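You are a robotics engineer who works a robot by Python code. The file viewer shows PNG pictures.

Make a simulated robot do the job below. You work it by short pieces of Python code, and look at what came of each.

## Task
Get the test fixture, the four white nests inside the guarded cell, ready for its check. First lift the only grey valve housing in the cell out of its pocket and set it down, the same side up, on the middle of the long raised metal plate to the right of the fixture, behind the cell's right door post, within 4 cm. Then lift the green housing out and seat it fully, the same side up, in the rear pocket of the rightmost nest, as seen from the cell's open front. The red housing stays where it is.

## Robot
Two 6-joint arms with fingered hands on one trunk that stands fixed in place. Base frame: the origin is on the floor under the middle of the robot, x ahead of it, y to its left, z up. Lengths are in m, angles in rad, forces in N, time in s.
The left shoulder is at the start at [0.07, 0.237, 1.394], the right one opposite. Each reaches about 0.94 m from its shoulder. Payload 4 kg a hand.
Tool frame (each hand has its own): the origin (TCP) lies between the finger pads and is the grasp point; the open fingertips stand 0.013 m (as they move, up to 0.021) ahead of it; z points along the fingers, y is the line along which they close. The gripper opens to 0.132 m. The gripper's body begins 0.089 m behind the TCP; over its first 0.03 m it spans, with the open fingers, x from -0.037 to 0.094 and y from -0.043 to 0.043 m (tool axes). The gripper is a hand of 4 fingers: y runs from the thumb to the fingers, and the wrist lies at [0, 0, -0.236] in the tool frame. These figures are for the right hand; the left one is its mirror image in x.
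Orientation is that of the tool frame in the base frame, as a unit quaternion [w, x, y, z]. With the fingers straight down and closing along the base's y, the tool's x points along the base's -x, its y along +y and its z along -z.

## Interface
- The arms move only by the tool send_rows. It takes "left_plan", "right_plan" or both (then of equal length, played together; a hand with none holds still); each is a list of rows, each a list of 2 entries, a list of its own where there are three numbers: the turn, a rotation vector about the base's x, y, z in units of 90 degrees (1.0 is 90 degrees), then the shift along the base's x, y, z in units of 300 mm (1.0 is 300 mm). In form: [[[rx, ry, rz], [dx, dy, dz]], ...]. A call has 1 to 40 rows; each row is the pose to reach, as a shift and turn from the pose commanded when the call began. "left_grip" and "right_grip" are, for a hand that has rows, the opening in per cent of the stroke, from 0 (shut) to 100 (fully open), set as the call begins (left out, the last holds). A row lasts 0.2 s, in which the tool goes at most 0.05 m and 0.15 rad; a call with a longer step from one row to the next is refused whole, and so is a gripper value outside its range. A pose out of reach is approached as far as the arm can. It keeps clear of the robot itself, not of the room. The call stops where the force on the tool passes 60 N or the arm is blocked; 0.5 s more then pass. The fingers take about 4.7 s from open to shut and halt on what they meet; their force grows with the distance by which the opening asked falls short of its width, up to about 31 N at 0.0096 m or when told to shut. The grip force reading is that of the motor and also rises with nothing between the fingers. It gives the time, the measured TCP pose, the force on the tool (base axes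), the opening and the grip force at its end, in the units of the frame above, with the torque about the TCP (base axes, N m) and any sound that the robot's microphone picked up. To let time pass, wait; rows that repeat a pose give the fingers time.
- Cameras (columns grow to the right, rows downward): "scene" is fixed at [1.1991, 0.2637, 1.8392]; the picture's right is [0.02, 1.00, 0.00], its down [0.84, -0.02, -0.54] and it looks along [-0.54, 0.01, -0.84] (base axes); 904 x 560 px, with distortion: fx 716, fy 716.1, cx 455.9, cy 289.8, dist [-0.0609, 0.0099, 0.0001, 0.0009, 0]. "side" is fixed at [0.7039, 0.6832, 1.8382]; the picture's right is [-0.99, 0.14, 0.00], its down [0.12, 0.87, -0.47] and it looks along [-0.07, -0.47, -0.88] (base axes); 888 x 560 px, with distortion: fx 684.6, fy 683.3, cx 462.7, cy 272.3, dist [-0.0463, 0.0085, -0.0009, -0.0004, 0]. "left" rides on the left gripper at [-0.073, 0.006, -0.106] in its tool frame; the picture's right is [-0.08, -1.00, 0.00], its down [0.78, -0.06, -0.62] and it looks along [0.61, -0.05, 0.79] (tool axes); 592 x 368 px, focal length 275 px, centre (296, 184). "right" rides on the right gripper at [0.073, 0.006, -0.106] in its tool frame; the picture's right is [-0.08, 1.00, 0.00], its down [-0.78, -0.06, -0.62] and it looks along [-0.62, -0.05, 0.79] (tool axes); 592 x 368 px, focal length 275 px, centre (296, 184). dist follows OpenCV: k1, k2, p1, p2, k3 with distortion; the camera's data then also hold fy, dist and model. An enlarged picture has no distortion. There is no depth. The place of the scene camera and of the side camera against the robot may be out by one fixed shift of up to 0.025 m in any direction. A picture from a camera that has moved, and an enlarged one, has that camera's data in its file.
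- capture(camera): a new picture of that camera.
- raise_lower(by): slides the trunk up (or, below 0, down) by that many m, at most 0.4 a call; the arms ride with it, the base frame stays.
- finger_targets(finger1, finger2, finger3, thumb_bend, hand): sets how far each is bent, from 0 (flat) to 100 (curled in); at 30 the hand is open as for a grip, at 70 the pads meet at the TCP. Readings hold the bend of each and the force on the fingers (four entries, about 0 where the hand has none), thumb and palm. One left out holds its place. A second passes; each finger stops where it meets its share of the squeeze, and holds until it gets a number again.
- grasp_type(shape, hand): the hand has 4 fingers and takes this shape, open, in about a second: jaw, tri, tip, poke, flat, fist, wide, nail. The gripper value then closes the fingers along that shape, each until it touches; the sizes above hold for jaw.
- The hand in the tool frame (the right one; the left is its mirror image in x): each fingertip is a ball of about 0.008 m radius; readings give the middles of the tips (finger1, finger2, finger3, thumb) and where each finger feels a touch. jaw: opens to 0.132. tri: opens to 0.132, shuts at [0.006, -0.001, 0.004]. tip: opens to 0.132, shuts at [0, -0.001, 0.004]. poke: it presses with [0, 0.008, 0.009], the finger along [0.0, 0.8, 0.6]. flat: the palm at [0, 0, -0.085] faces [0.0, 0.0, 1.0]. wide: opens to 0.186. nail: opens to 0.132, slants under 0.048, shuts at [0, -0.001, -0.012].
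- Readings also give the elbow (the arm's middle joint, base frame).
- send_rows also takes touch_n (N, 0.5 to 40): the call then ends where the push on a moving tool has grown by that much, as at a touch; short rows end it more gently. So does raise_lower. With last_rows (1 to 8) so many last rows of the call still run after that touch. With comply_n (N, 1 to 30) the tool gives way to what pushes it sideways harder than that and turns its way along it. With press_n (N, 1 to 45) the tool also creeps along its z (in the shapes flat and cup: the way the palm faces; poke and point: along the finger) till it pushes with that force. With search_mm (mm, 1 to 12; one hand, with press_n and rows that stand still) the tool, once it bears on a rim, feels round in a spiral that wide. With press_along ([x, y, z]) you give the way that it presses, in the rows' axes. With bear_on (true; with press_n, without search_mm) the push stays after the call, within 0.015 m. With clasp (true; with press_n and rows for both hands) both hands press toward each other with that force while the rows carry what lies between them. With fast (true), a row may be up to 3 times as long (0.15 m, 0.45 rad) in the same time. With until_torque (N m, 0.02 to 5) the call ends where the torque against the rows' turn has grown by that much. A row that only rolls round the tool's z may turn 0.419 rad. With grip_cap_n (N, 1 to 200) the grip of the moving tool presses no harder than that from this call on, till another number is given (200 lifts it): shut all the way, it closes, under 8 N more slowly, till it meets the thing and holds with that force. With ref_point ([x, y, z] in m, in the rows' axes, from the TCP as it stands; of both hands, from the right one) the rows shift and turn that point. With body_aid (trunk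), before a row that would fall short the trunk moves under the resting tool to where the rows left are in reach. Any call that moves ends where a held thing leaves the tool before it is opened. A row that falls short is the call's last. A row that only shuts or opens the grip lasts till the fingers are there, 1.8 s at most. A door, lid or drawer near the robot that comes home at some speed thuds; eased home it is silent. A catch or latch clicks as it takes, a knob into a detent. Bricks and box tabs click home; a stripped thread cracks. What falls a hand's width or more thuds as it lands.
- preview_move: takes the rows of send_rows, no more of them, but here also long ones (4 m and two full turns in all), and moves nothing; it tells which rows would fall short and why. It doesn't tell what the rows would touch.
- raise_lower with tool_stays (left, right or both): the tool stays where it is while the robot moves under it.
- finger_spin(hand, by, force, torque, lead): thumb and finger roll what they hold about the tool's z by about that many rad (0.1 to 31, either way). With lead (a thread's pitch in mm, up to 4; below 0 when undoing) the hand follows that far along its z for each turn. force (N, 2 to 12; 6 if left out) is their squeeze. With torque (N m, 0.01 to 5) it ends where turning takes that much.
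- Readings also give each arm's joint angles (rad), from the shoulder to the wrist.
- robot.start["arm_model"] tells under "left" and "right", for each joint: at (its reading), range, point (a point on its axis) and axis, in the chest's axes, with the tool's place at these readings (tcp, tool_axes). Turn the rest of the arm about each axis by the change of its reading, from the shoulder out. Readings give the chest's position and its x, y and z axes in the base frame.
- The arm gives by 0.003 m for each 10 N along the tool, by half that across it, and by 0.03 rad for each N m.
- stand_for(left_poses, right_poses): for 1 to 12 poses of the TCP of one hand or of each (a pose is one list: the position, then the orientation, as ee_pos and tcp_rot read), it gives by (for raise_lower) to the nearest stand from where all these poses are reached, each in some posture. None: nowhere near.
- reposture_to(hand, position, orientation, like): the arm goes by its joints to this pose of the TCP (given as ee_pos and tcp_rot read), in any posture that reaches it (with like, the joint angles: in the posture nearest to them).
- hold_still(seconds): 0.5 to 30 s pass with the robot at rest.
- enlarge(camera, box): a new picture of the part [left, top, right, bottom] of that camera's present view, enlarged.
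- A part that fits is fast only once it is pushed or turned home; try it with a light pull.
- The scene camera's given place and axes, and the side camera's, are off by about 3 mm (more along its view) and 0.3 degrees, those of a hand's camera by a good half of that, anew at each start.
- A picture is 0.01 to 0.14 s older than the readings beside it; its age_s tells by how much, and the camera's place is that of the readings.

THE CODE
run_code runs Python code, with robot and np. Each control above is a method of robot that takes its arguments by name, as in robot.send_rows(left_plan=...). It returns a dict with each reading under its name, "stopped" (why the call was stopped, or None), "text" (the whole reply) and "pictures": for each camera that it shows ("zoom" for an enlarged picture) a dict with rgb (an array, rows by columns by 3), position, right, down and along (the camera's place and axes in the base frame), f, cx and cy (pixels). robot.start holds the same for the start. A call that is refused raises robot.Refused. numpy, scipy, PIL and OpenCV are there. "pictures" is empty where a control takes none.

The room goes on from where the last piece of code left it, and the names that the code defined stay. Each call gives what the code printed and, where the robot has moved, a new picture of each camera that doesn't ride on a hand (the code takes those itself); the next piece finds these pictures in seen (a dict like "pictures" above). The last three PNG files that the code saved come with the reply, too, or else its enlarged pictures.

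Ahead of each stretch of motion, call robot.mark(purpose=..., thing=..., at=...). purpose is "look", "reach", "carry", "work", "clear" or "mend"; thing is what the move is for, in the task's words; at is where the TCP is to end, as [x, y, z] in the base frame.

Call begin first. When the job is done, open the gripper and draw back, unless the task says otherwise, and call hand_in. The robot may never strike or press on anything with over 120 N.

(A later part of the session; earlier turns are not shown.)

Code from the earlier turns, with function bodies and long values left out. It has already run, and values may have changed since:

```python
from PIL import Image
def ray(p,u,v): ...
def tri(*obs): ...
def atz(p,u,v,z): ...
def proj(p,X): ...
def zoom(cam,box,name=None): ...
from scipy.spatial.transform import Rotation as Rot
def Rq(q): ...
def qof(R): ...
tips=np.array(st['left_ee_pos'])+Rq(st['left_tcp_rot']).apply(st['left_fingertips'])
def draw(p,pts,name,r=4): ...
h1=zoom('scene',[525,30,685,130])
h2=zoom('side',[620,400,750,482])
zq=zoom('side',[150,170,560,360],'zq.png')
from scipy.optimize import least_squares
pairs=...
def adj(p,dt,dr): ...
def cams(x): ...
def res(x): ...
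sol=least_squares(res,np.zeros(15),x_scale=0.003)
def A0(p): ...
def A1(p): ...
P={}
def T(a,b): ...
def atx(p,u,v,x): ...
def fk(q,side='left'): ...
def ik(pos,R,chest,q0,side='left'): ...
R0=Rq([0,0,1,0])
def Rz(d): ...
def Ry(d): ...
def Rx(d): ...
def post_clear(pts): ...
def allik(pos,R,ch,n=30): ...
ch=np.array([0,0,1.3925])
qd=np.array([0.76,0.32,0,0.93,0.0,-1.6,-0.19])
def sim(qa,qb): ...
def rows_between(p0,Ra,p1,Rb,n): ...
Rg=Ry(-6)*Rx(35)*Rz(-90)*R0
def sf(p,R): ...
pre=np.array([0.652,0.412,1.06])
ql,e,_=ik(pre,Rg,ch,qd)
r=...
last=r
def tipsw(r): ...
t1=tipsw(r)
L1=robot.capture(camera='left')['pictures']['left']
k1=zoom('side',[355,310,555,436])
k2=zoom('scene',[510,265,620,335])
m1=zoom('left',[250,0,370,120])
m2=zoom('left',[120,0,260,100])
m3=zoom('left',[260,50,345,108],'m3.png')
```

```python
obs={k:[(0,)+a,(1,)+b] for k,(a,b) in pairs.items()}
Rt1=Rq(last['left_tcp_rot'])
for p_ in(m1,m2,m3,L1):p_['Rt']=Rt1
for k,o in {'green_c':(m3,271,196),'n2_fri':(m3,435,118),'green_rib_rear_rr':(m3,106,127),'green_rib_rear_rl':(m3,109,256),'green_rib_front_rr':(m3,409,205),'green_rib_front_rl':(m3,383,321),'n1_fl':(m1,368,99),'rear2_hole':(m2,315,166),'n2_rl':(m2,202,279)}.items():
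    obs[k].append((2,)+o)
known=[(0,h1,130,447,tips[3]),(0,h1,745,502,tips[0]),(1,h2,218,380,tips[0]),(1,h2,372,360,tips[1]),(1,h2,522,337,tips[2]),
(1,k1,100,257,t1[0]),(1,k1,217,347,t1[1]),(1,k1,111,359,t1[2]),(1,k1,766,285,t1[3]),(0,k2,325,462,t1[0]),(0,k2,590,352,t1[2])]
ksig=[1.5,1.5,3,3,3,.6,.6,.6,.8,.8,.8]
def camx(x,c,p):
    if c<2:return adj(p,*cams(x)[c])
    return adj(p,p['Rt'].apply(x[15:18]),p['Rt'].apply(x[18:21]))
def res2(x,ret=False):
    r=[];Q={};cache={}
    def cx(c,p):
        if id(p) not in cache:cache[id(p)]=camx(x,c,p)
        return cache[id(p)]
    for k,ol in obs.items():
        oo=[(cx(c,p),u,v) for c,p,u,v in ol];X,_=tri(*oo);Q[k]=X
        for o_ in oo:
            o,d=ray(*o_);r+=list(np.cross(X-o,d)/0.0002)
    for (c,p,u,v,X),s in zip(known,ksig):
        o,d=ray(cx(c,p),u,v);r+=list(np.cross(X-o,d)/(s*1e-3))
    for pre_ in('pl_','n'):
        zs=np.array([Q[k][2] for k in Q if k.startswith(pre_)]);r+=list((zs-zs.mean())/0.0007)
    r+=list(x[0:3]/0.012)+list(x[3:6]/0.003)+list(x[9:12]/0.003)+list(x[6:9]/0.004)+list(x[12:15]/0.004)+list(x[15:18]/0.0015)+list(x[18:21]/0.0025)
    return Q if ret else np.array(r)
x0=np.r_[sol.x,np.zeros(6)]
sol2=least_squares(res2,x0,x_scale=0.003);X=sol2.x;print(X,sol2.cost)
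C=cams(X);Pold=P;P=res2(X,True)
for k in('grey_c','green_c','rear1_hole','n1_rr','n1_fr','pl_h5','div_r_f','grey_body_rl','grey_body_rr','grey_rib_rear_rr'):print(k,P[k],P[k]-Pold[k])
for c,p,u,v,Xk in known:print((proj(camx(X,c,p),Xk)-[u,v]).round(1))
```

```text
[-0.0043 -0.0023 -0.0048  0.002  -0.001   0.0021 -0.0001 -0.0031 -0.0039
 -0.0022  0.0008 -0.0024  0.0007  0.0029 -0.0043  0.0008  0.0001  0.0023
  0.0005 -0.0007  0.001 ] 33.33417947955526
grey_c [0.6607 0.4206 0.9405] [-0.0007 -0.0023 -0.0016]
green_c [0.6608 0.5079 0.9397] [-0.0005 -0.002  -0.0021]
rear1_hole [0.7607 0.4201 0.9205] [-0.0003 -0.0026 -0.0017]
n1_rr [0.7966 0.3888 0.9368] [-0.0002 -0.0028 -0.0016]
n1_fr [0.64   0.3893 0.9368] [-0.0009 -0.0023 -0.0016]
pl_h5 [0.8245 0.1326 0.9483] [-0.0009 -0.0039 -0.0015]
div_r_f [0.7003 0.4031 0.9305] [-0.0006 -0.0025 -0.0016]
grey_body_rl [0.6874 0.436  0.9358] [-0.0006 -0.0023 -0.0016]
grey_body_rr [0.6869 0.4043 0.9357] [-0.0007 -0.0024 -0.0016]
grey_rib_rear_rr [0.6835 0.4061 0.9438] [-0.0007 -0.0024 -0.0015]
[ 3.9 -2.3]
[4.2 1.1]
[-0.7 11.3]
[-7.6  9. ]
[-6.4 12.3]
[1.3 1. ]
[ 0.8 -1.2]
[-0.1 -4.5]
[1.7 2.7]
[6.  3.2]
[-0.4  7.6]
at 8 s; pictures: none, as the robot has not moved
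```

```python
cmd={'p':pre.copy(),'R':Rg}
def fl(rows):return [[[float(v) for v in a],[float(v) for v in b]] for a,b in rows]
def ease(n):
    s=np.linspace(0,1,n+1)[1:];return s*s*(3-2*s) if n>3 else s
def rows_to(p1,Rb,n):
    rv=(Rb*cmd['R'].inv()).as_rotvec();d=np.array(p1)-cmd['p']
    return fl([[rv*s/(np.pi/2),d*s/0.3] for s in ease(n)])
def rows_of(poses):
    return fl([[(R*cmd['R'].inv()).as_rotvec()/(np.pi/2),(np.array(p)-cmd['p'])/0.3] for p,R in poses])
def show(r):
    print('\n'.join(l for l in r['text'].split('\n') if not l.startswith(('right_','chest axes'))));print('stopped',r['stopped']);print('tips',tipsw(r)[[1,3]])
def go(p1,Rb,n,**kw):
    global last
    last=robot.send_rows(left_plan=rows_to(p1,Rb,n),**kw)
    if last['stopped']:cmd['p']=np.array(last['left_ee_pos']);cmd['R']=Rq(last['left_tcp_rot'])
    else:cmd['p']=np.array(p1,float);cmd['R']=Rb
    show(last);return last
def hz(box,name=None):
    z=zoom('left',box) if box else robot.capture(camera='left')['pictures']['left']
    z['Rt']=Rq(last['left_tcp_rot'])
    if name:Image.fromarray(z['rgb']).save(name)
    return z
def A2(p):return camx(X,2,p)
mid=np.array([0.659,0.4206,0.936]);pg=mid-Rg.apply([0,-0.001,0.012]);print(pg)
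print(robot.preview_move(left_plan=rows_to(pg,Rg,4))['text'])
go(pg+[0,0,0.022],Rg,12,left_grip=47)
t2=tipsw(last)
n1=hz([150,80,450,266]);draw(A2(n1),list(P.values())+list(t2),'n1.png',2)
n2=zoom('side',[405,360,515,440]);draw(A1(n2),t2,'n2.png')
n3=zoom('scene',[510,275,620,345]);draw(A0(n3),t2,'n3.png')
```

```text
[0.659  0.4137 0.9459]
every row is in reach
left fingertips at the last pose, as now bent (base frame): [[0.761, 0.389, 0.952], [0.733, 0.417, 0.95], [0.758, 0.426, 0.979], [0.584, 0.416, 0.935]]
time: 10.5
left_ee_pos: [0.6605, 0.4132, 0.9682]
left_tcp_rot: [-0.177, 0.661, 0.686, 0.248]
left_force: [0.3, 0.2, -0.6]
left_ft_torque: [0.01, 0.01, -0.03]
left_grip_width: 0.0616
left_grip_force: 0.0
left_shape: tip
left_bend: [2.0, 52.0, 2.0, 51.0]
left_finger forces: [0.0, 0.0, 0.0, 0.0, 0.0, 0.0]
left_fingertips: [[-0.0241, 0.1009, -0.0105], [0.0004, 0.0381, 0.0064], [0.023, 0.1005, -0.0111], [0.0002, -0.0409, 0.0041]]
left_joint angles: [0.607, 0.079, 0.0, 1.176, -0.545, -1.646, -0.084]
left_elbow: [0.2998, 0.2625, 1.1163]
left joints allow a turn about the tool's z of: [2.793, -2.967]
trunk travel left (down, up): [-0.877, 0.063]
chest position: [-0.0003, -0.0015, 1.3925]
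stopped None
tips [[0.6989 0.4173 0.9673]
 [0.6202 0.4156 0.9606]]
at 10 s; pictures: scene, side, n1.png, n2.png, n3.png
```

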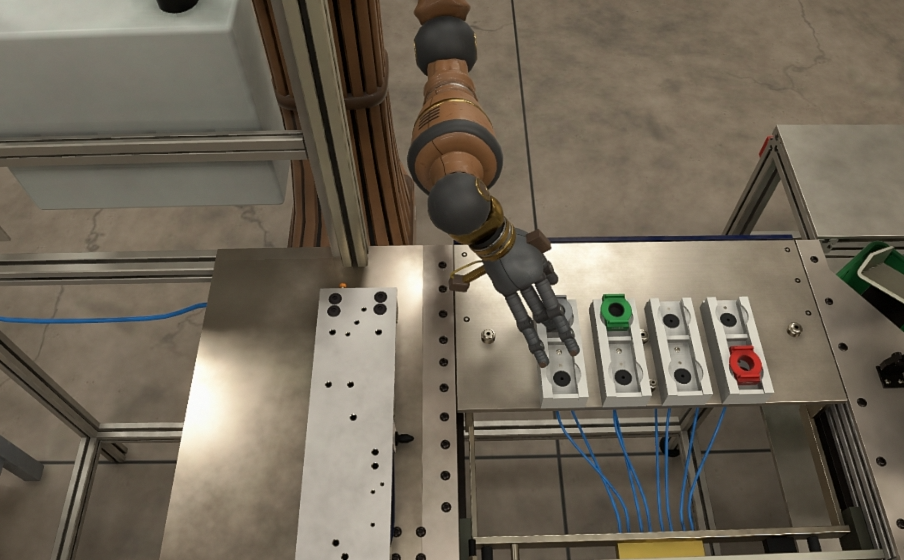

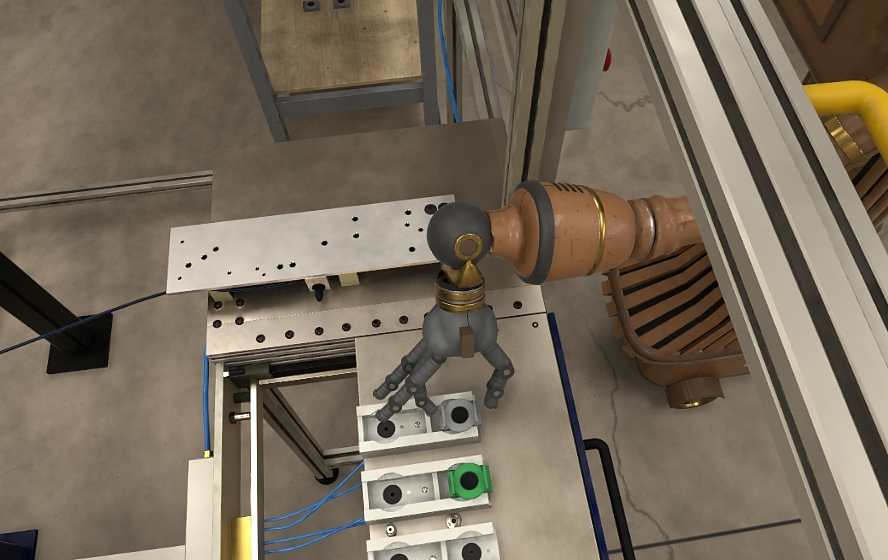

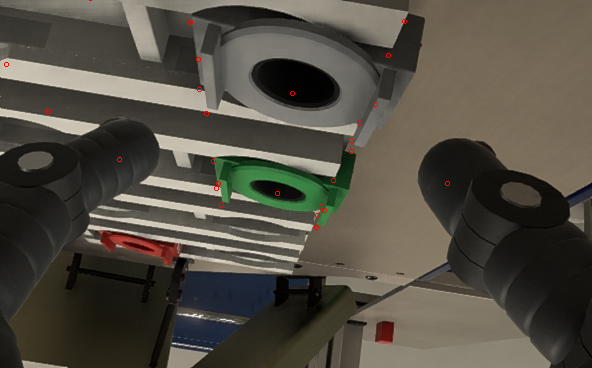

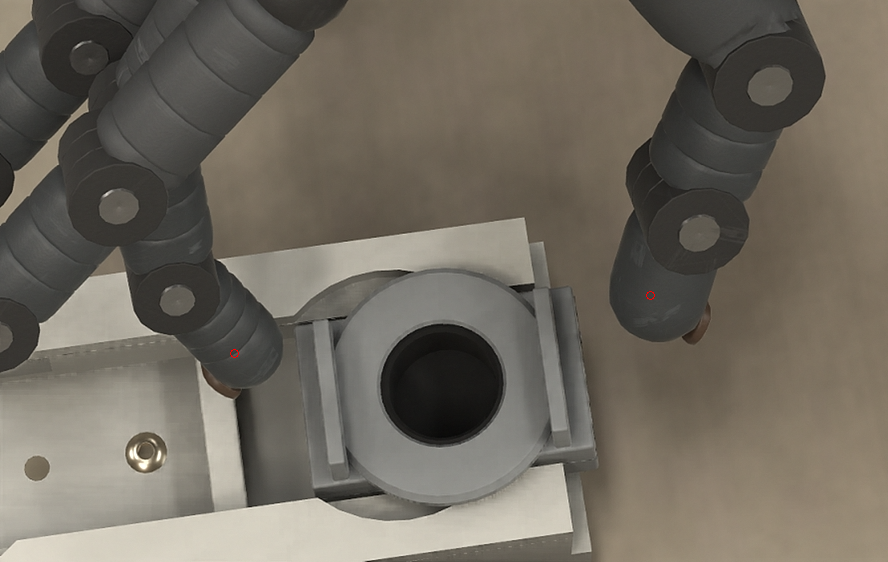

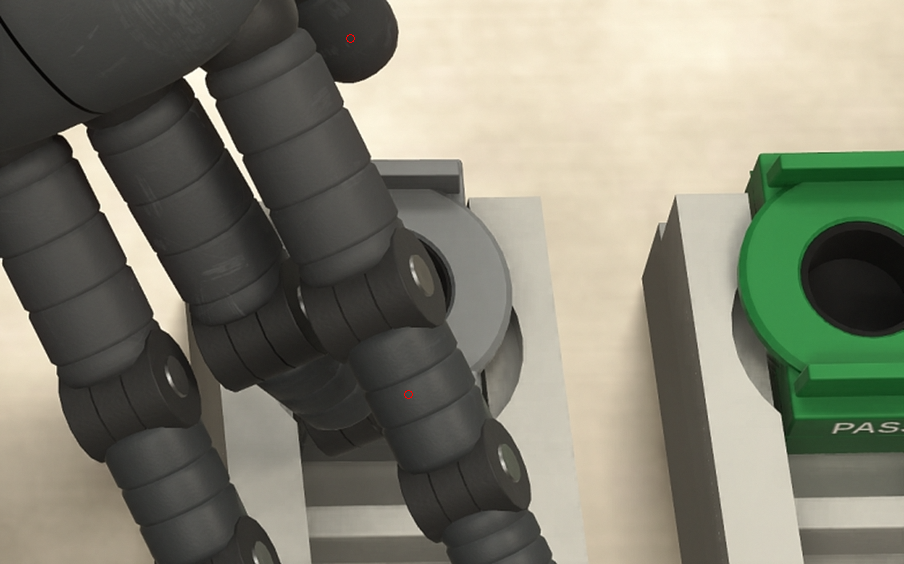

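```python
n4=hz([235,70,375,160],'n4.png')
n5=hz([160,115,250,185]);draw(A2(n5),t2,'n5.png',2)
n6=hz([345,130,435,200]);draw(A2(n6),t2,'n6.png',2)
```

```text
at 10 s; pictures: n4.png, n5.png, n6.png
```

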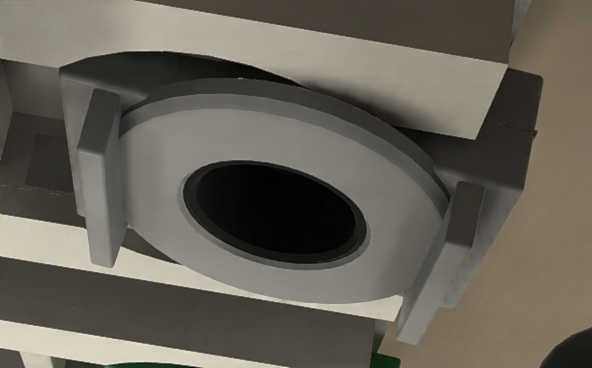

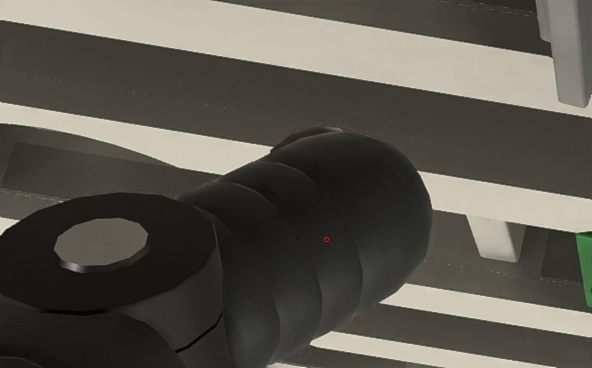

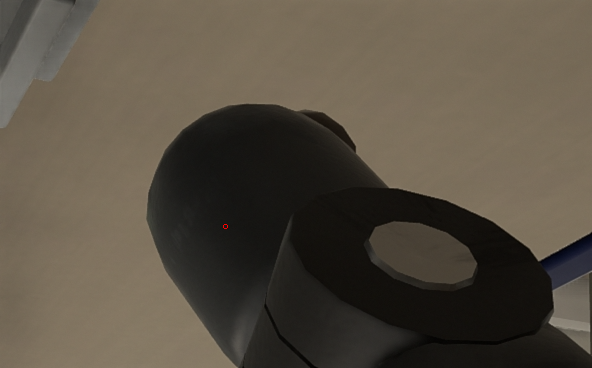

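```python
for k,o in {'grey_c':(n4,275,212),'n1_fri':(n4,475,139),'n1_fr':(n4,508,65),'n1_fl':(n4,396,322),'grey_rib_rear_rr':(n4,78,149),'grey_rib_rear_rl':(n4,91,264),'grey_rib_front_rr':(n4,446,241),'grey_rib_front_rl':(n4,397,341),'green_c':(n1,279,190)}.items():
    obs[k].append((2,)+o)
known+=[(2,n5,347,213,t2[1]),(2,n6,250,207,t2[3]),(1,n2,242,347,t2[1]),(1,n2,658,293,t2[3]),(0,n3,347,32,t2[3])]
ksig+=[.5,.5,.5,.5,.6]
def refit():
    global X,C,P,Pold
    s=least_squares(res2,X,x_scale=0.003);X=s.x;print(X,s.cost)
    C=cams(X);Pold=P;P=res2(X,True)
    for k in('grey_c','green_c','rear1_hole','n1_rr','n1_fr','pl_h5','div_r_f','grey_body_rl','grey_body_rr','grey_rib_rear_rr','grey_rib_front_rr'):print(k,P[k],P[k]-Pold[k])
    print([list((proj(camx(X,c,p),Xk)-[u,v]).round(1).astype(float).tolist()) for c,p,u,v,Xk in known])
refit()
print('finger',tri((A2(n5),347,213),(A1(n2),242,347)),t2[1]);print('thumb',tri((A2(n6),250,207),(A1(n2),658,293),(A0(n3),347,32)),t2[3])
```

```text
[-0.0036 -0.0039 -0.0006  0.0032 -0.0028  0.0023  0.0025 -0.0044 -0.0055
 -0.0034  0.0026 -0.0024  0.0025  0.0009 -0.0056  0.0029  0.002   0.0004
  0.0037 -0.0081  0.0007] 68.0466674412048
grey_c [0.6614 0.4211 0.9394] [ 0.0007  0.0005 -0.0011]
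green_c [0.6616 0.509  0.9393] [ 0.0008  0.0011 -0.0004]
rear1_hole [0.762  0.4205 0.9202] [ 0.0013  0.0005 -0.0003]
n1_rr [0.798  0.389  0.9365] [ 0.0014  0.0002 -0.0003]
n1_fr [0.6406 0.3898 0.9363] [ 0.0006  0.0005 -0.0005]
pl_h5 [0.8257 0.1315 0.9476] [ 0.0012 -0.0011 -0.0007]
div_r_f [0.7013 0.4036 0.9302] [ 0.001   0.0004 -0.0004]
grey_body_rl [0.6884 0.4366 0.9355] [ 0.001   0.0006 -0.0003]
grey_body_rr [0.6878 0.4047 0.9353] [ 0.0009  0.0005 -0.0004]
grey_rib_rear_rr [0.6845 0.4066 0.9437] [ 0.001   0.0005 -0.0001]
grey_rib_front_rr [0.6418 0.4076 0.9471] [ 0.0007  0.0005 -0.0003]
[[2.9, 0.2], [-0.3, 3.9], [-4.9, 5.4], [-12.7, 3.0], [-12.3, 6.1], [5.0, 0.8], [4.0, -2.1], [3.7, -5.1], [2.1, 1.0], [5.6, -1.5], [-2.1, 3.5], [-2.1, 7.7], [-8.8, -1.3], [-2.8, 3.0], [-4.6, -0.9], [0.3, 3.0]]
finger (array([0.6985, 0.4167, 0.9668]), [0.00016561025690536762, 0.0001656102569053275]) [0.6989 0.4173 0.9673]
thumb (array([0.6193, 0.4157, 0.9605]), [7.717086494004496e-05, 0.00011487802113339651, 0.00012409634539973095]) [0.6202 0.4156 0.9606]
at 10 s; pictures: none, as the robot has not moved
```

```python
Rg2=Rz(-1.7)*Ry(-7.5)*Rx(35)*Rz(-90)*R0
ft=np.array([0.0,0.0382,0.0064]);th=np.array([0.0,-0.0408,0.0041])
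pg=np.array([0.6998,0.4211,0.9405])-Rg2.apply(ft);print(pg,pg+Rg2.apply(th),pg+Rg2.apply([-0.023,0.101,-0.0105]))
go(pg,Rg2,6,touch_n=3)
t3=tipsw(last)
o1=hz([150,80,450,266],'o1.png')
o2=zoom('side',[405,375,515,450],'o2.png')
```

```text
[0.6612 0.4186 0.9407] [0.6212 0.4221 0.9321] [0.7611 0.3907 0.9493]
time: 12.3
left_ee_pos: [0.6621, 0.4182, 0.9417]
left_tcp_rot: [-0.165, 0.669, 0.678, 0.258]
left_force: [0.3, -0.1, 0.4]
left_ft_torque: [0.02, 0.0, -0.03]
left_grip_width: 0.0618
left_grip_force: 0.1
left_shape: tip
left_bend: [2.0, 52.0, 2.0, 51.0]
left_finger forces: [0.1, 0.0, 0.1, 0.0, 0.0, 0.1]
left_fingertips: [[-0.0241, 0.1009, -0.0105], [0.0004, 0.0381, 0.0064], [0.023, 0.1005, -0.0111], [0.0002, -0.0409, 0.0041]]
left_joint angles: [0.576, 0.089, 0.0, 1.145, -0.527, -1.552, -0.066]
left_elbow: [0.2918, 0.2681, 1.1114]
left joints allow a turn about the tool's z of: [2.793, -2.967]
trunk travel left (down, up): [-0.877, 0.063]
chest position: [-0.0002, -0.0015, 1.3925]
stopped None
tips [[0.7006 0.4211 0.9416]
 [0.622  0.4218 0.9332]]
at 12 s; pictures: scene, side, o1.png, o2.png
```

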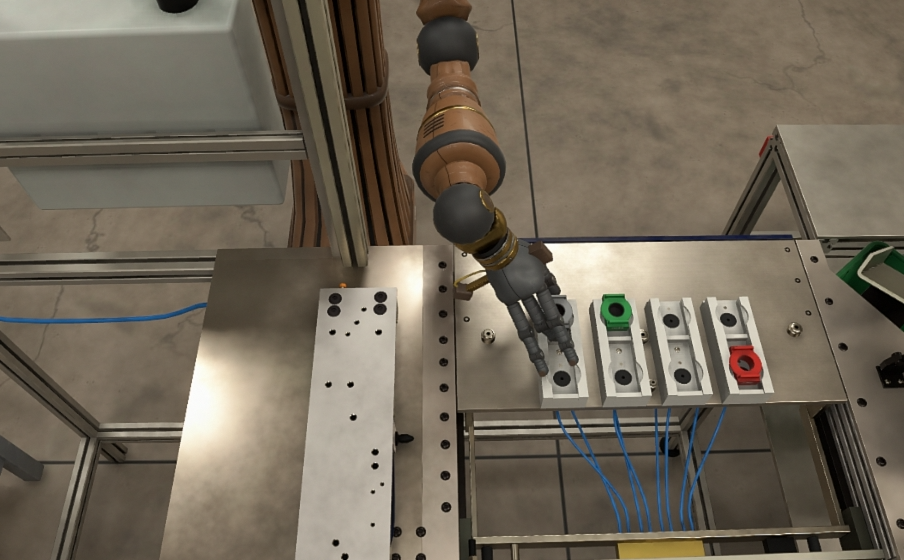

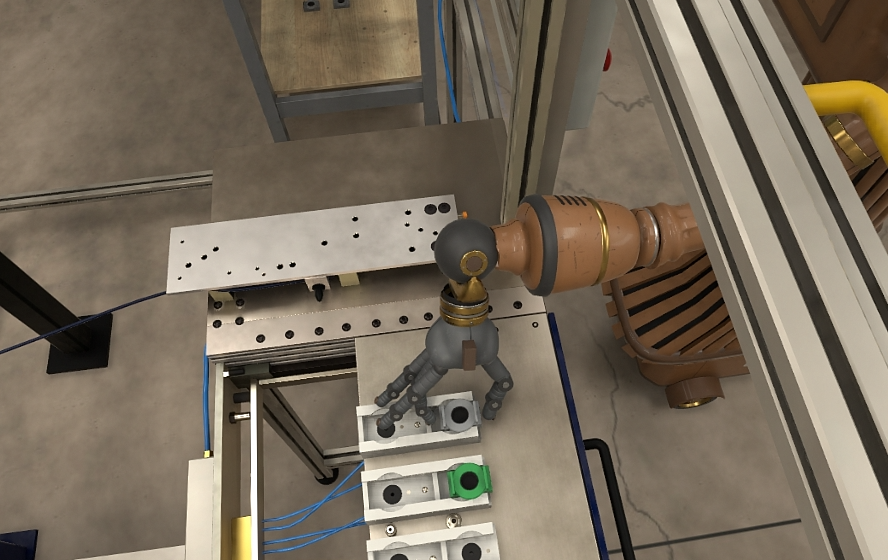

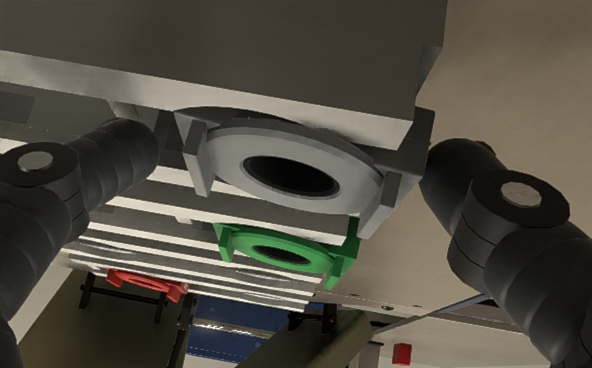

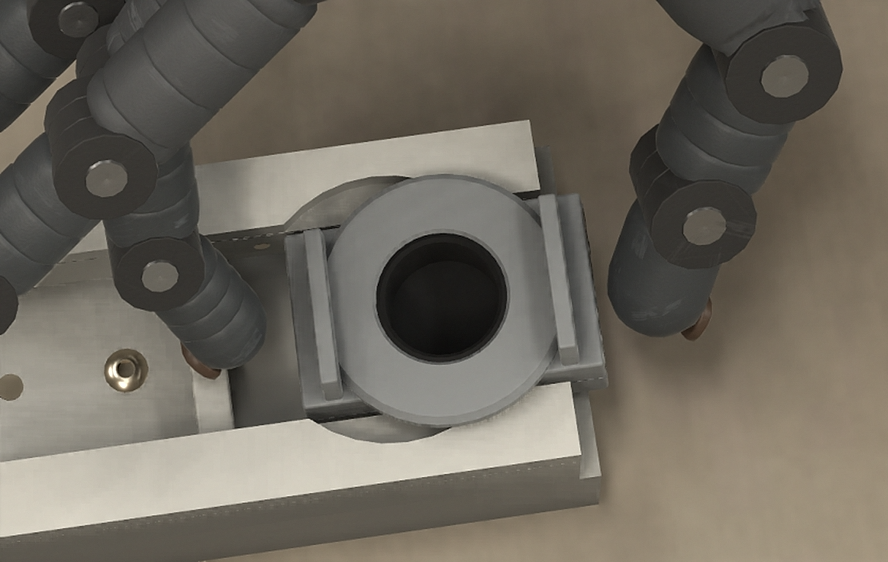

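```python
go(cmd['p']+[-0.0012,0,-0.0005],Rg2,6,left_grip=0,grip_cap_n=12)
o1=hz([150,80,450,266],'o1.png')
o2=zoom('side',[405,375,515,450],'o2.png')
```

```text
time: 14.5
left_ee_pos: [0.661, 0.4176, 0.9411]
left_tcp_rot: [-0.162, 0.667, 0.678, 0.262]
left_force: [1.3, 0.4, 3.0]
left_ft_torque: [-0.07, -0.27, 0.04]
left_grip_width: 0.0464
left_grip_force: 12.0
left_shape: tip
left_bend: [15.0, 57.0, 19.0, 56.0]
left_finger forces: [2.9, 11.6, 0.0, 0.0, 10.5, 0.0]
left_fingertips: [[-0.023, 0.0903, -0.0018], [0.0002, 0.0299, 0.0052], [0.0238, 0.0837, 0.0021], [0.0006, -0.0329, 0.0044]]
left_touch: [[-0.0262, 0.0889, 0.0027], [-0.0007, 0.0254, 0.0059], -, [-0.0008, -0.0265, 0.0054]]
left_joint angles: [0.569, 0.089, 0.0, 1.159, -0.524, -1.552, -0.063]
left_elbow: [0.288, 0.2679, 1.109]
left joints allow a turn about the tool's z of: [2.793, -2.967]
trunk travel left (down, up): [-0.877, 0.063]
chest position: [-0.0005, -0.0017, 1.3925]
stopped None
tips [[0.6913 0.4199 0.9412]
 [0.629  0.4215 0.9333]]
at 15 s; pictures: scene, side, o1.png, o2.png
```

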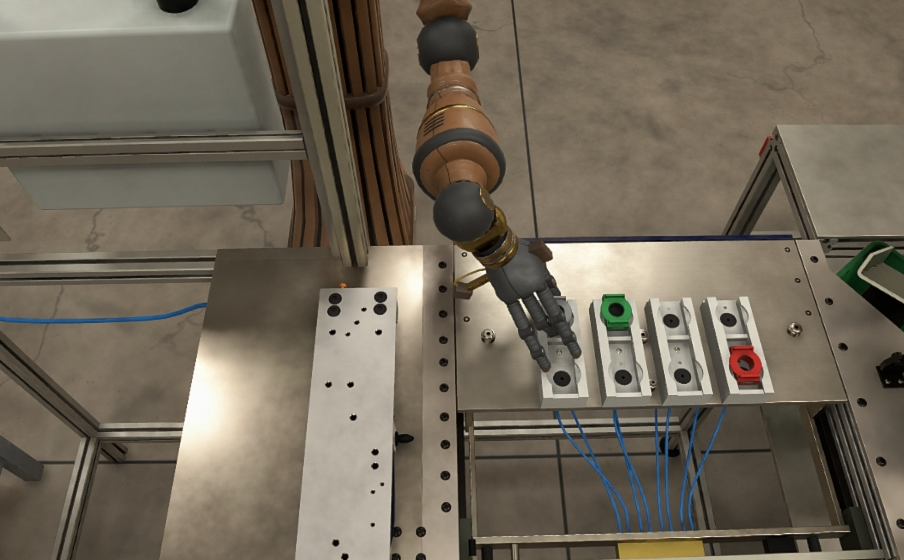

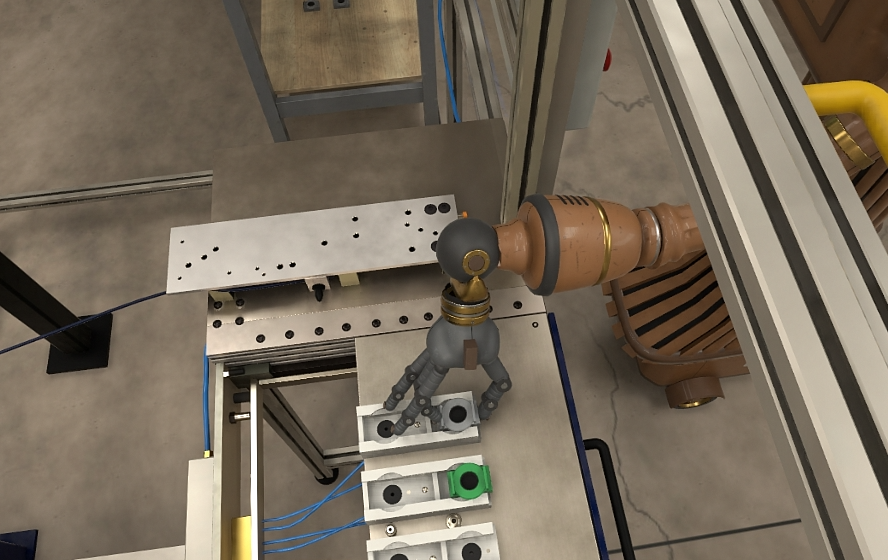

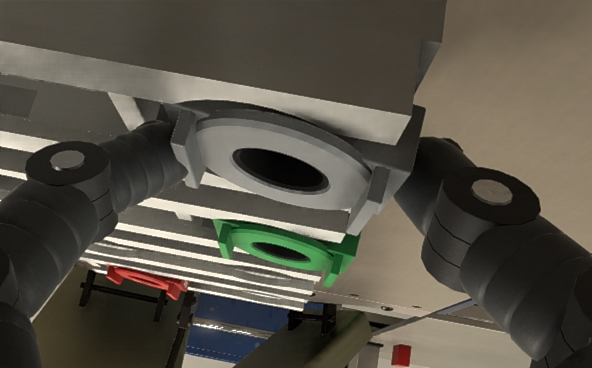

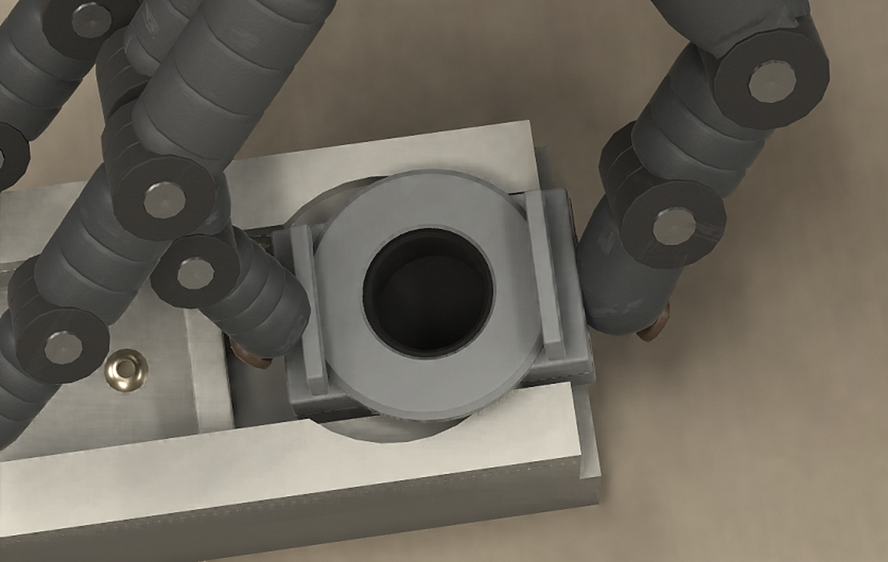

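```python
pc=[atz(A1(zq),u,v,P['pl_h5'][2]) for u,v in [(47,199),(37,341),(660,128.5),(681,263)]];pm=np.mean(pc,0);print(pc,pm)
robot.mark(purpose='carry',thing='grey valve housing',at=[float(pm[0]),float(pm[1]),0.967])
go(cmd['p']+[0,0,0.05],Rg2,7)
o1=hz([200,110,400,235],'o1.png')
o2=zoom('side',[415,360,505,425],'o2.png')
o3=zoom('scene',[525,265,605,325],'o3.png')
```

```text
[array([1.0582, 0.069 , 0.9476]), array([1.0587, 0.1826, 0.9476]), array([0.6195, 0.0722, 0.9476]), array([0.6209, 0.1859, 0.9476])] [0.8393 0.1274 0.9476]
time: 16.2
left_ee_pos: [0.6603, 0.4178, 0.991]
left_tcp_rot: [-0.165, 0.669, 0.677, 0.258]
left_force: [0.3, 0.4, 0.1]
left_ft_torque: [-0.01, 0.01, -0.02]
left_grip_width: 0.0464
left_grip_force: 11.6
left_shape: tip
left_bend: [27.0, 57.0, 19.0, 56.0]
left_finger forces: [0.1, 11.7, 0.0, 0.0, 10.4, 0.0]
left_fingertips: [[-0.0227, 0.077, 0.0037], [0.0002, 0.0299, 0.0052], [0.0238, 0.0837, 0.0021], [0.0006, -0.0329, 0.0044]]
left_touch: [-, [-0.0005, 0.0266, 0.0062], -, [-0.0009, -0.0263, 0.0047]]
left_joint angles: [0.593, 0.094, 0.0, 1.264, -0.525, -1.669, -0.138]
left_elbow: [0.2945, 0.2713, 1.1157]
left joints allow a turn about the tool's z of: [2.793, -3.142]
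trunk travel left (down, up): [-0.877, 0.063]
chest position: [-0.0003, -0.0015, 1.3925]
stopped None
tips [[0.6906 0.4201 0.9907]
 [0.6282 0.4217 0.9835]]
at 16 s; pictures: scene, side, o1.png, o2.png, o3.png
```

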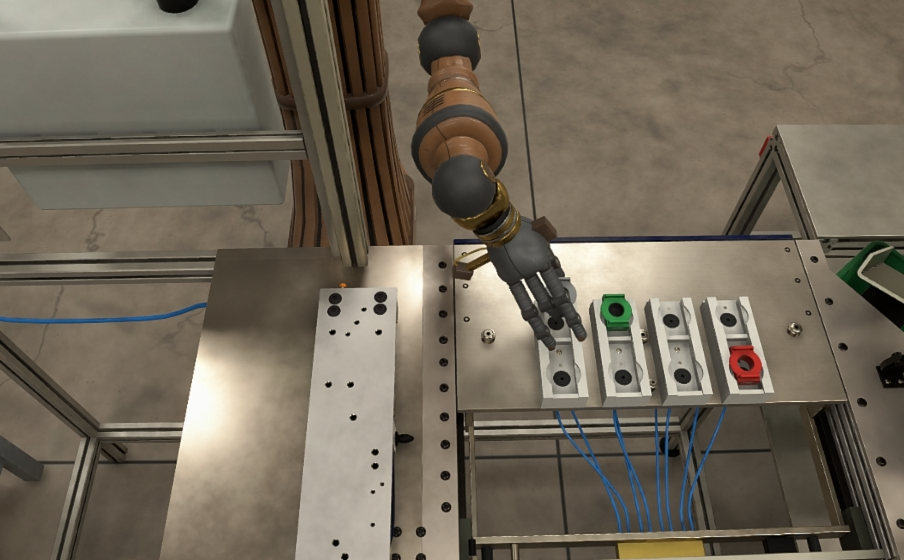

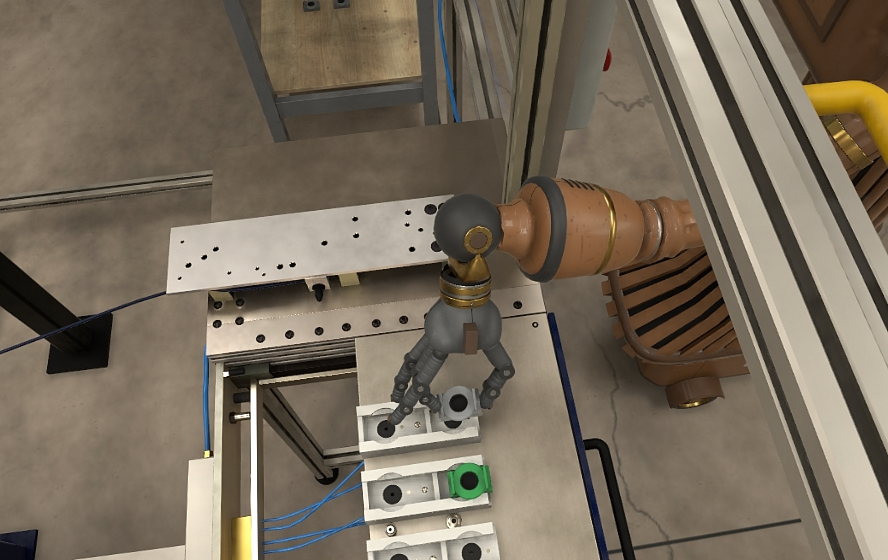

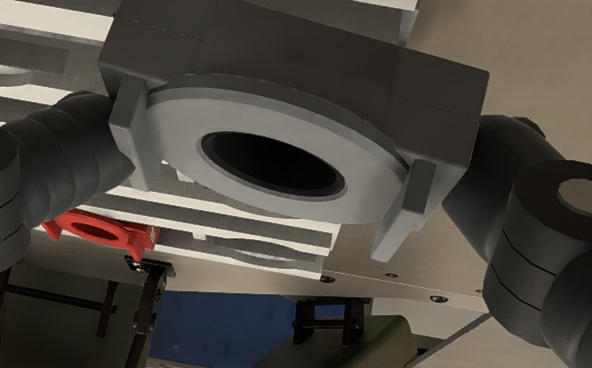

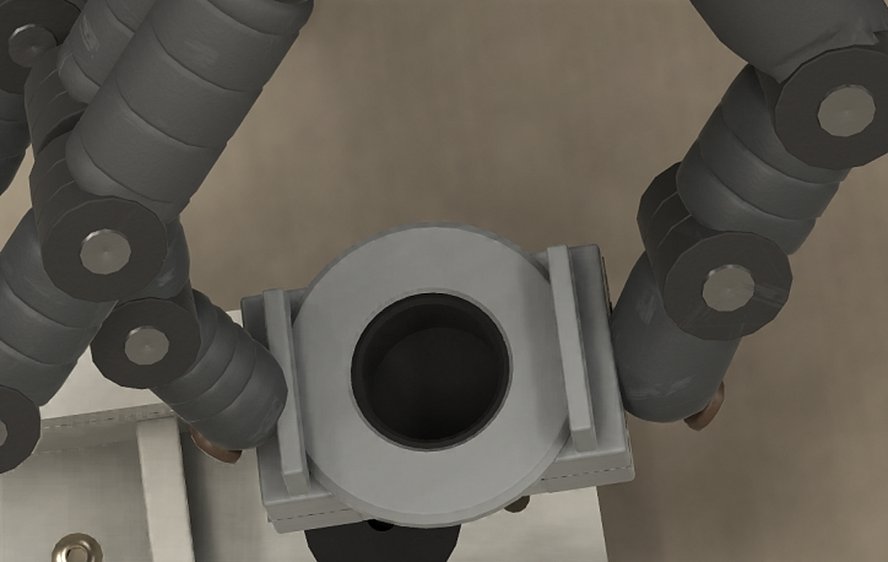

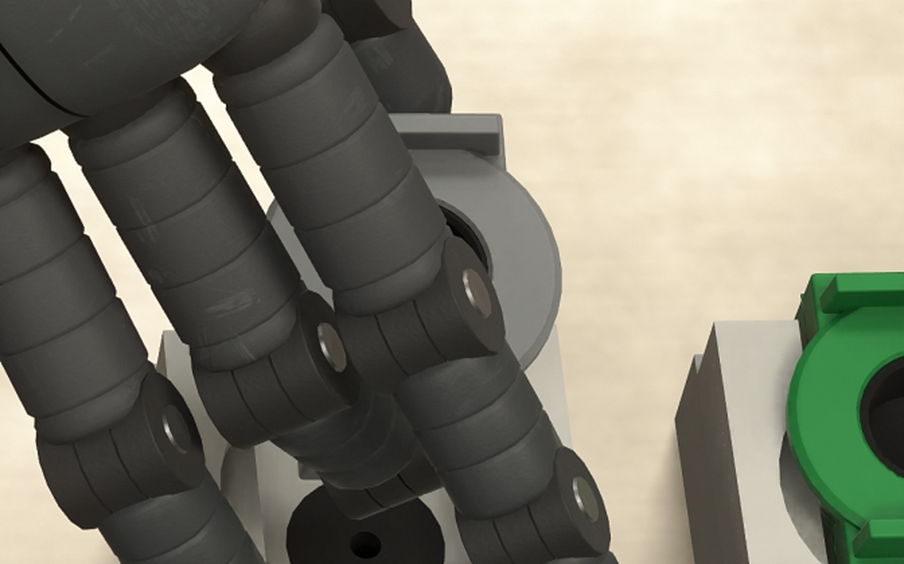

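```python
HM={'c':[0,0,0],'Rrr':[0.0226,-0.0139,0.0055],'Rrl':[0.0226,0.0139,0.0055],'Frr':[-0.0199,-0.0139,0.0055],'Frl':[-0.0199,0.0139,0.0055]}
def fitpose(ob,p0,Ri=Rot.identity()):
    def f(x):
        R=Rot.from_rotvec(x[3:])*Ri;r=[]
        for k,p,u,v in ob:
            o,d=ray(p,u,v);r+=list(np.cross(x[:3]+R.apply(HM[k])-o,d)*1e3)
        return r
    s=least_squares(f,np.r_[p0,0,0,0],x_scale=[.001]*3+[.03]*3);R=Rot.from_rotvec(s.x[3:])*Ri
    print('pose',s.x[:3],'rpy',R.as_euler('xyz',degrees=True),'rms',np.sqrt(np.mean(s.fun**2)*3));return s.x[:3],R
a,b=A2(o1),A1(o2)
hp,hR=fitpose([('c',a,272,165),('Rrr',a,111,125),('Rrl',a,131,190),('Frr',a,401,208),('Frl',a,371,257),('c',b,431,370),('Rrr',b,263,291),('Rrl',b,284,474),('Frr',b,547,248),('Frl',b,573,432),('Frl',A0(o3),500,132)],[0.66,0.42,0.99])
def onplane(p,u,v,pt,n):
    o,d=ray(p,u,v);return o+d*((pt-o)@n)/(d@n)
for uv in[(467,168),(490,72)]:print(hR.inv().apply(onplane(a,*uv,hp+hR.apply([0,-0.016,0]),hR.apply([0,1,0]))-hp))
Rm=Rq(last['left_tcp_rot']);pmeas=np.array(last['left_ee_pos'])
rel_p=Rm.inv().apply(hp-pmeas);rel_R=Rm.inv()*hR
def tool_for(hpos,hrot):
    R=hrot*rel_R.inv();return np.array(hpos)-R.apply(rel_p),R
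qn=np.array(last['left_joint angles'])
for yw in(-110,-115,-120):
  for hx,hy in((0.839,0.128),(0.832,0.134)):
    p,R=tool_for([hx,hy,0.9476+0.017],Rz(yw));q,e,pts=ik(p,R,ch,qn);print(yw,hx,p,q.round(2),round(e,4),pts[5].round(3),round(post_clear(pts),3))
```

```text
pose [0.6637 0.4203 0.9906] rpy [-0.2127  5.645  -1.4618] rms 0.8019724591732449
[-0.0265 -0.016  -0.0019]
[-0.0268 -0.016  -0.0176]
-110 0.839 [0.8378 0.132  0.9646] [ 1.02 -0.02  0.    0.41  0.45 -0.94 -2.01] 0.0 [0.725 0.22  1.153] 0.084
-110 0.832 [0.8308 0.138  0.9646] [ 0.95 -0.02  0.    0.54  0.44 -1.   -1.99] 0.0 [0.718 0.226 1.153] 0.089
-115 0.839 [0.8381 0.1321 0.9646] [ 1.14 -0.01  0.    0.18  0.55 -0.88 -2.19] 0.0026 [0.73  0.229 1.153] 0.091
-115 0.832 [0.8311 0.1381 0.9646] [ 1.03 -0.    0.    0.38  0.52 -0.97 -2.14] 0.0 [0.726 0.236 1.153] 0.096
-120 0.839 [0.8385 0.1322 0.9646] [ 1.14  0.    0.    0.18  0.59 -0.92 -2.29] 0.0101 [0.731 0.237 1.155] 0.097
-120 0.832 [0.8315 0.1382 0.9646] [ 1.14  0.01  0.    0.18  0.6  -0.93 -2.3 ] 0.0044 [0.73  0.244 1.154] 0.101
at 16 s; pictures: none, as the robot has not moved
```

```python
fb,e=tri((a,90,143),(b,235,397));print('finger ball in housing frame',hR.inv().apply(fb-hp),e)
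fb,e=tri((a,497,168),(b,668,367));print('thumb ball in housing frame',hR.inv().apply(fb-hp),e)
W=np.array([0,0,-0.236])
def swing(p1,R1,n,bump=0.0,p0=None,Ra=None):
    p0=cmd['p'] if p0 is None else p0;Ra=cmd['R'] if Ra is None else Ra
    w0=p0+Ra.apply(W);w1=np.array(p1)+R1.apply(W);rv=(R1*Ra.inv()).as_rotvec();out=[]
    u=np.linspace(0,1,n+1)[1:]
    for s in 0.35*u+0.65*ease(n):
        R=Rot.from_rotvec(rv*s)*Ra;out.append((w0+(w1-w0)*s-R.apply(W)+[0,0,bump*np.sin(np.pi*s)],R))
    return out
pset,Rset=tool_for([0.835,0.131,0.9476+0.0195],Rz(-107)*Ry(2.5))
path=swing(pset+[0,0,0.02],Rset,19,0.015)
q=qn
for p,R in path:
    q,e,pts=ik(p,R,ch,q);print(p.round(3),q.round(2),round(post_clear(pts),3))
pv=robot.preview_move(left_plan=rows_of(path+[(pset-[0,0,0.004],Rset)]))['text'];print(pv)
def run(path,**kw):
    global last
    last=robot.send_rows(left_plan=rows_of(path),**kw)
    if last['stopped']:cmd['p']=np.array(last['left_ee_pos']);cmd['R']=Rq(last['left_tcp_rot'])
    else:cmd['p']=np.array(path[-1][0],float);cmd['R']=path[-1][1]
    show(last);return last
if pv.startswith('every row'):
    run(path)
    o1=hz(None,'o1.png');o2=zoom('side',[160,150,480,350],'o2.png')
```

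```text
finger ball in housing frame [0.0288 0.0008 0.0039] [0.0008203347560115129, 0.0008203347560117883]
thumb ball in housing frame [-0.0351  0.0016 -0.0113] [0.00033629192228934023, 0.00033629192228912225]
[0.668 0.415 0.991] [ 0.6   0.09  0.    1.26 -0.52 -1.64 -0.17] 0.136
[0.679 0.41  0.992] [ 0.61  0.09  0.    1.25 -0.5  -1.61 -0.22] 0.134
[0.693 0.403 0.994] [ 0.62  0.08  0.    1.24 -0.49 -1.57 -0.28] 0.131
[0.708 0.393 0.996] [ 0.63  0.07  0.    1.22 -0.47 -1.52 -0.35] 0.127
[0.725 0.381 0.997] [ 0.65  0.06  0.    1.2  -0.44 -1.47 -0.43] 0.123
[0.743 0.367 0.999] [ 0.66  0.05  0.    1.18 -0.4  -1.41 -0.52] 0.119
[0.76  0.35  1.001] [ 0.68  0.04  0.    1.15 -0.36 -1.36 -0.62] 0.115
[0.777 0.331 1.002] [ 0.7   0.03  0.    1.12 -0.31 -1.3  -0.72] 0.111
[0.792 0.31  1.002] [ 0.72  0.02  0.    1.09 -0.25 -1.25 -0.84] 0.106
[0.805 0.288 1.002] [ 0.74  0.01  0.    1.05 -0.19 -1.21 -0.95] 0.102
[0.816 0.265 1.001] [ 0.76  0.    0.    1.01 -0.12 -1.16 -1.08] 0.098
[0.824 0.243 1.   ] [ 0.78 -0.01  0.    0.97 -0.05 -1.13 -1.2 ] 0.094
[0.83  0.221 0.998] [ 0.8  -0.01  0.    0.92  0.02 -1.1  -1.33] 0.09
[0.834 0.201 0.996] [ 0.82 -0.02  0.    0.88  0.09 -1.08 -1.45] 0.086
[0.835 0.182 0.994] [ 0.85 -0.03  0.    0.83  0.15 -1.07 -1.56] 0.083
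[0.836 0.166 0.992] [ 0.86 -0.03  0.    0.79  0.21 -1.06 -1.66] 0.08
[0.835 0.153 0.99 ] [ 0.88 -0.04  0.    0.75  0.26 -1.06 -1.75] 0.078
[0.835 0.142 0.988] [ 0.9  -0.04  0.    0.72  0.29 -1.06 -1.82] 0.076
[0.834 0.135 0.987] [ 0.91 -0.04  0.    0.69  0.32 -1.06 -1.87] 0.075
every row is in reach
left fingertips at the last pose, as now bent (base frame): [[0.795, 0.065, 0.961], [0.827, 0.105, 0.965], [0.829, 0.053, 0.99], [0.845, 0.165, 0.954]]
time: 20.5
left_ee_pos: [0.8338, 0.134, 0.9857]
left_tcp_rot: [0.131, 0.943, -0.115, 0.285]
left_force: [0.3, 0.2, -0.1]
left_ft_torque: [0.0, 0.0, 0.01]
left_grip_width: 0.0463
left_grip_force: 12.0
left_shape: tip
left_bend: [27.0, 57.0, 19.0, 56.0]
left_finger forces: [0.0, 11.7, 0.0, 0.1, 10.7, 0.0]
left_fingertips: [[-0.0227, 0.077, 0.0037], [0.0002, 0.0299, 0.0052], [0.0238, 0.0837, 0.0021], [0.0006, -0.0329, 0.0044]]
left_touch: [-, [-0.002, 0.0247, 0.0063], -, [-0.0006, -0.0274, 0.0057]]
left_joint angles: [0.906, -0.044, 0.0, 0.693, 0.321, -1.054, -1.869]
left_elbow: [0.3699, 0.2236, 1.1985]
left joints allow a turn about the tool's z of: [1.047, -4.887]
trunk travel left (down, up): [-0.877, 0.063]
chest position: [-0.0002, -0.0015, 1.3925]
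stopped None
tips [[0.8279 0.1043 0.9871]
 [0.8461 0.1634 0.9765]]
at 20 s; pictures: scene, side, o1.png, o2.png
```

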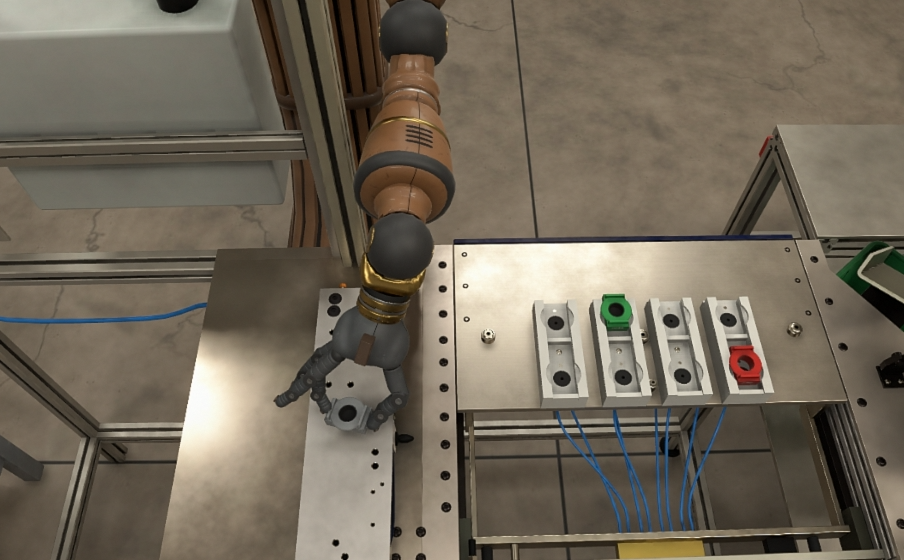

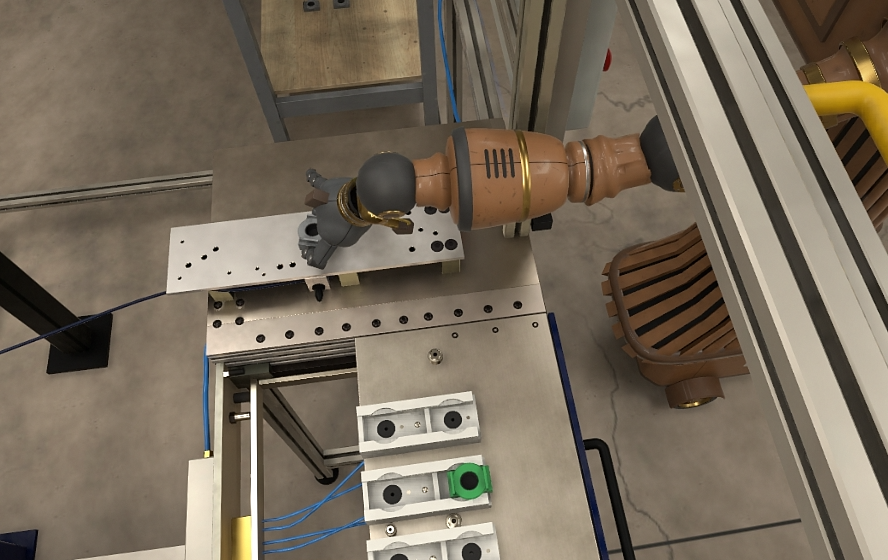

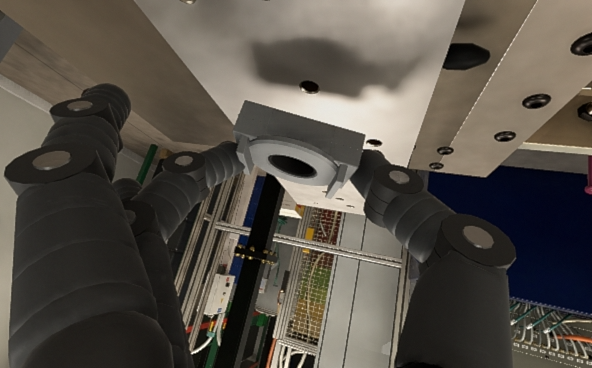

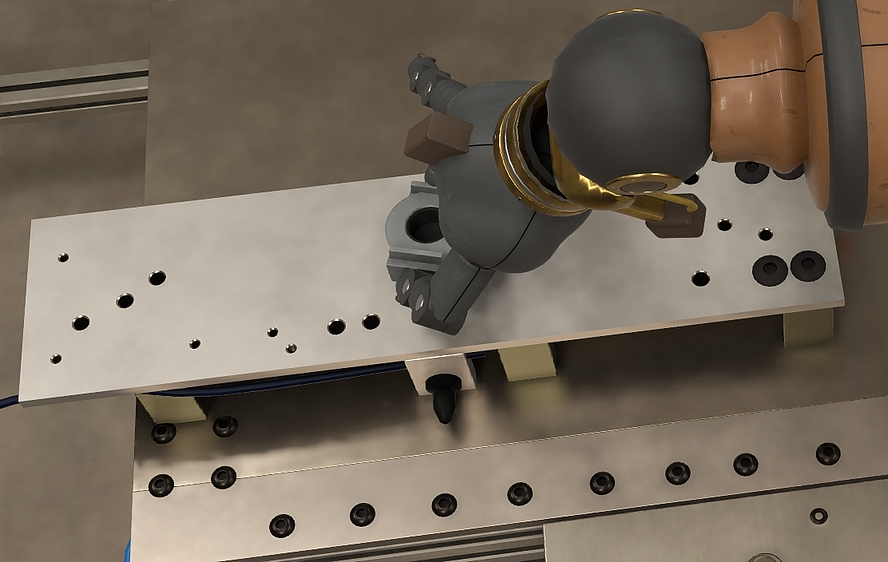

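```python
ptop=cmd['p'].copy()
run([(ptop-[0,0,d],Rset) for d in(0.005,0.010,0.014,0.0165,0.018,0.0195,0.021,0.0225,0.024)],touch_n=2)
o1=hz([190,80,420,225],'o1.png');o2=zoom('scene',[290,375,420,455],'o2.png')
```

```text
time: 22.3
left_ee_pos: [0.8347, 0.1345, 0.969]
left_tcp_rot: [0.132, 0.942, -0.115, 0.286]
left_force: [1.0, 0.8, 0.4]
left_ft_torque: [0.04, 0.0, -0.03]
left_grip_width: 0.0463
left_grip_force: 12.2
left_shape: tip
left_bend: [27.0, 57.0, 19.0, 56.0]
left_finger forces: [0.0, 11.7, 0.1, 0.0, 11.8, 0.1]
left_fingertips: [[-0.0227, 0.077, 0.0037], [0.0002, 0.0299, 0.0052], [0.0238, 0.0837, 0.0021], [0.0006, -0.0329, 0.0044]]
left_touch: [-, [-0.0009, 0.0262, 0.0059], -, [-0.001, -0.0276, 0.0064]]
left_joint angles: [0.922, -0.044, 0.0, 0.614, 0.333, -0.993, -1.892]
left_elbow: [0.3737, 0.2213, 1.2019]
left joints allow a turn about the tool's z of: [1.047, -4.887]
trunk travel left (down, up): [-0.877, 0.063]
chest position: [-0.0003, -0.0015, 1.3925]
stopped in row 7 (left hand): the force on the tool changed by as much as was asked; the commanded pose now lies on the row's line, as far along as the tool got
stopped stopped in row 7 (left hand): the force on the tool changed by as much as was asked; the commanded pose now lies on the row's line, as far along as the tool got
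tips [[0.8288 0.1048 0.9704]
 [0.847  0.1639 0.9598]]
at 22 s; pictures: scene, side, o1.png, o2.png
```

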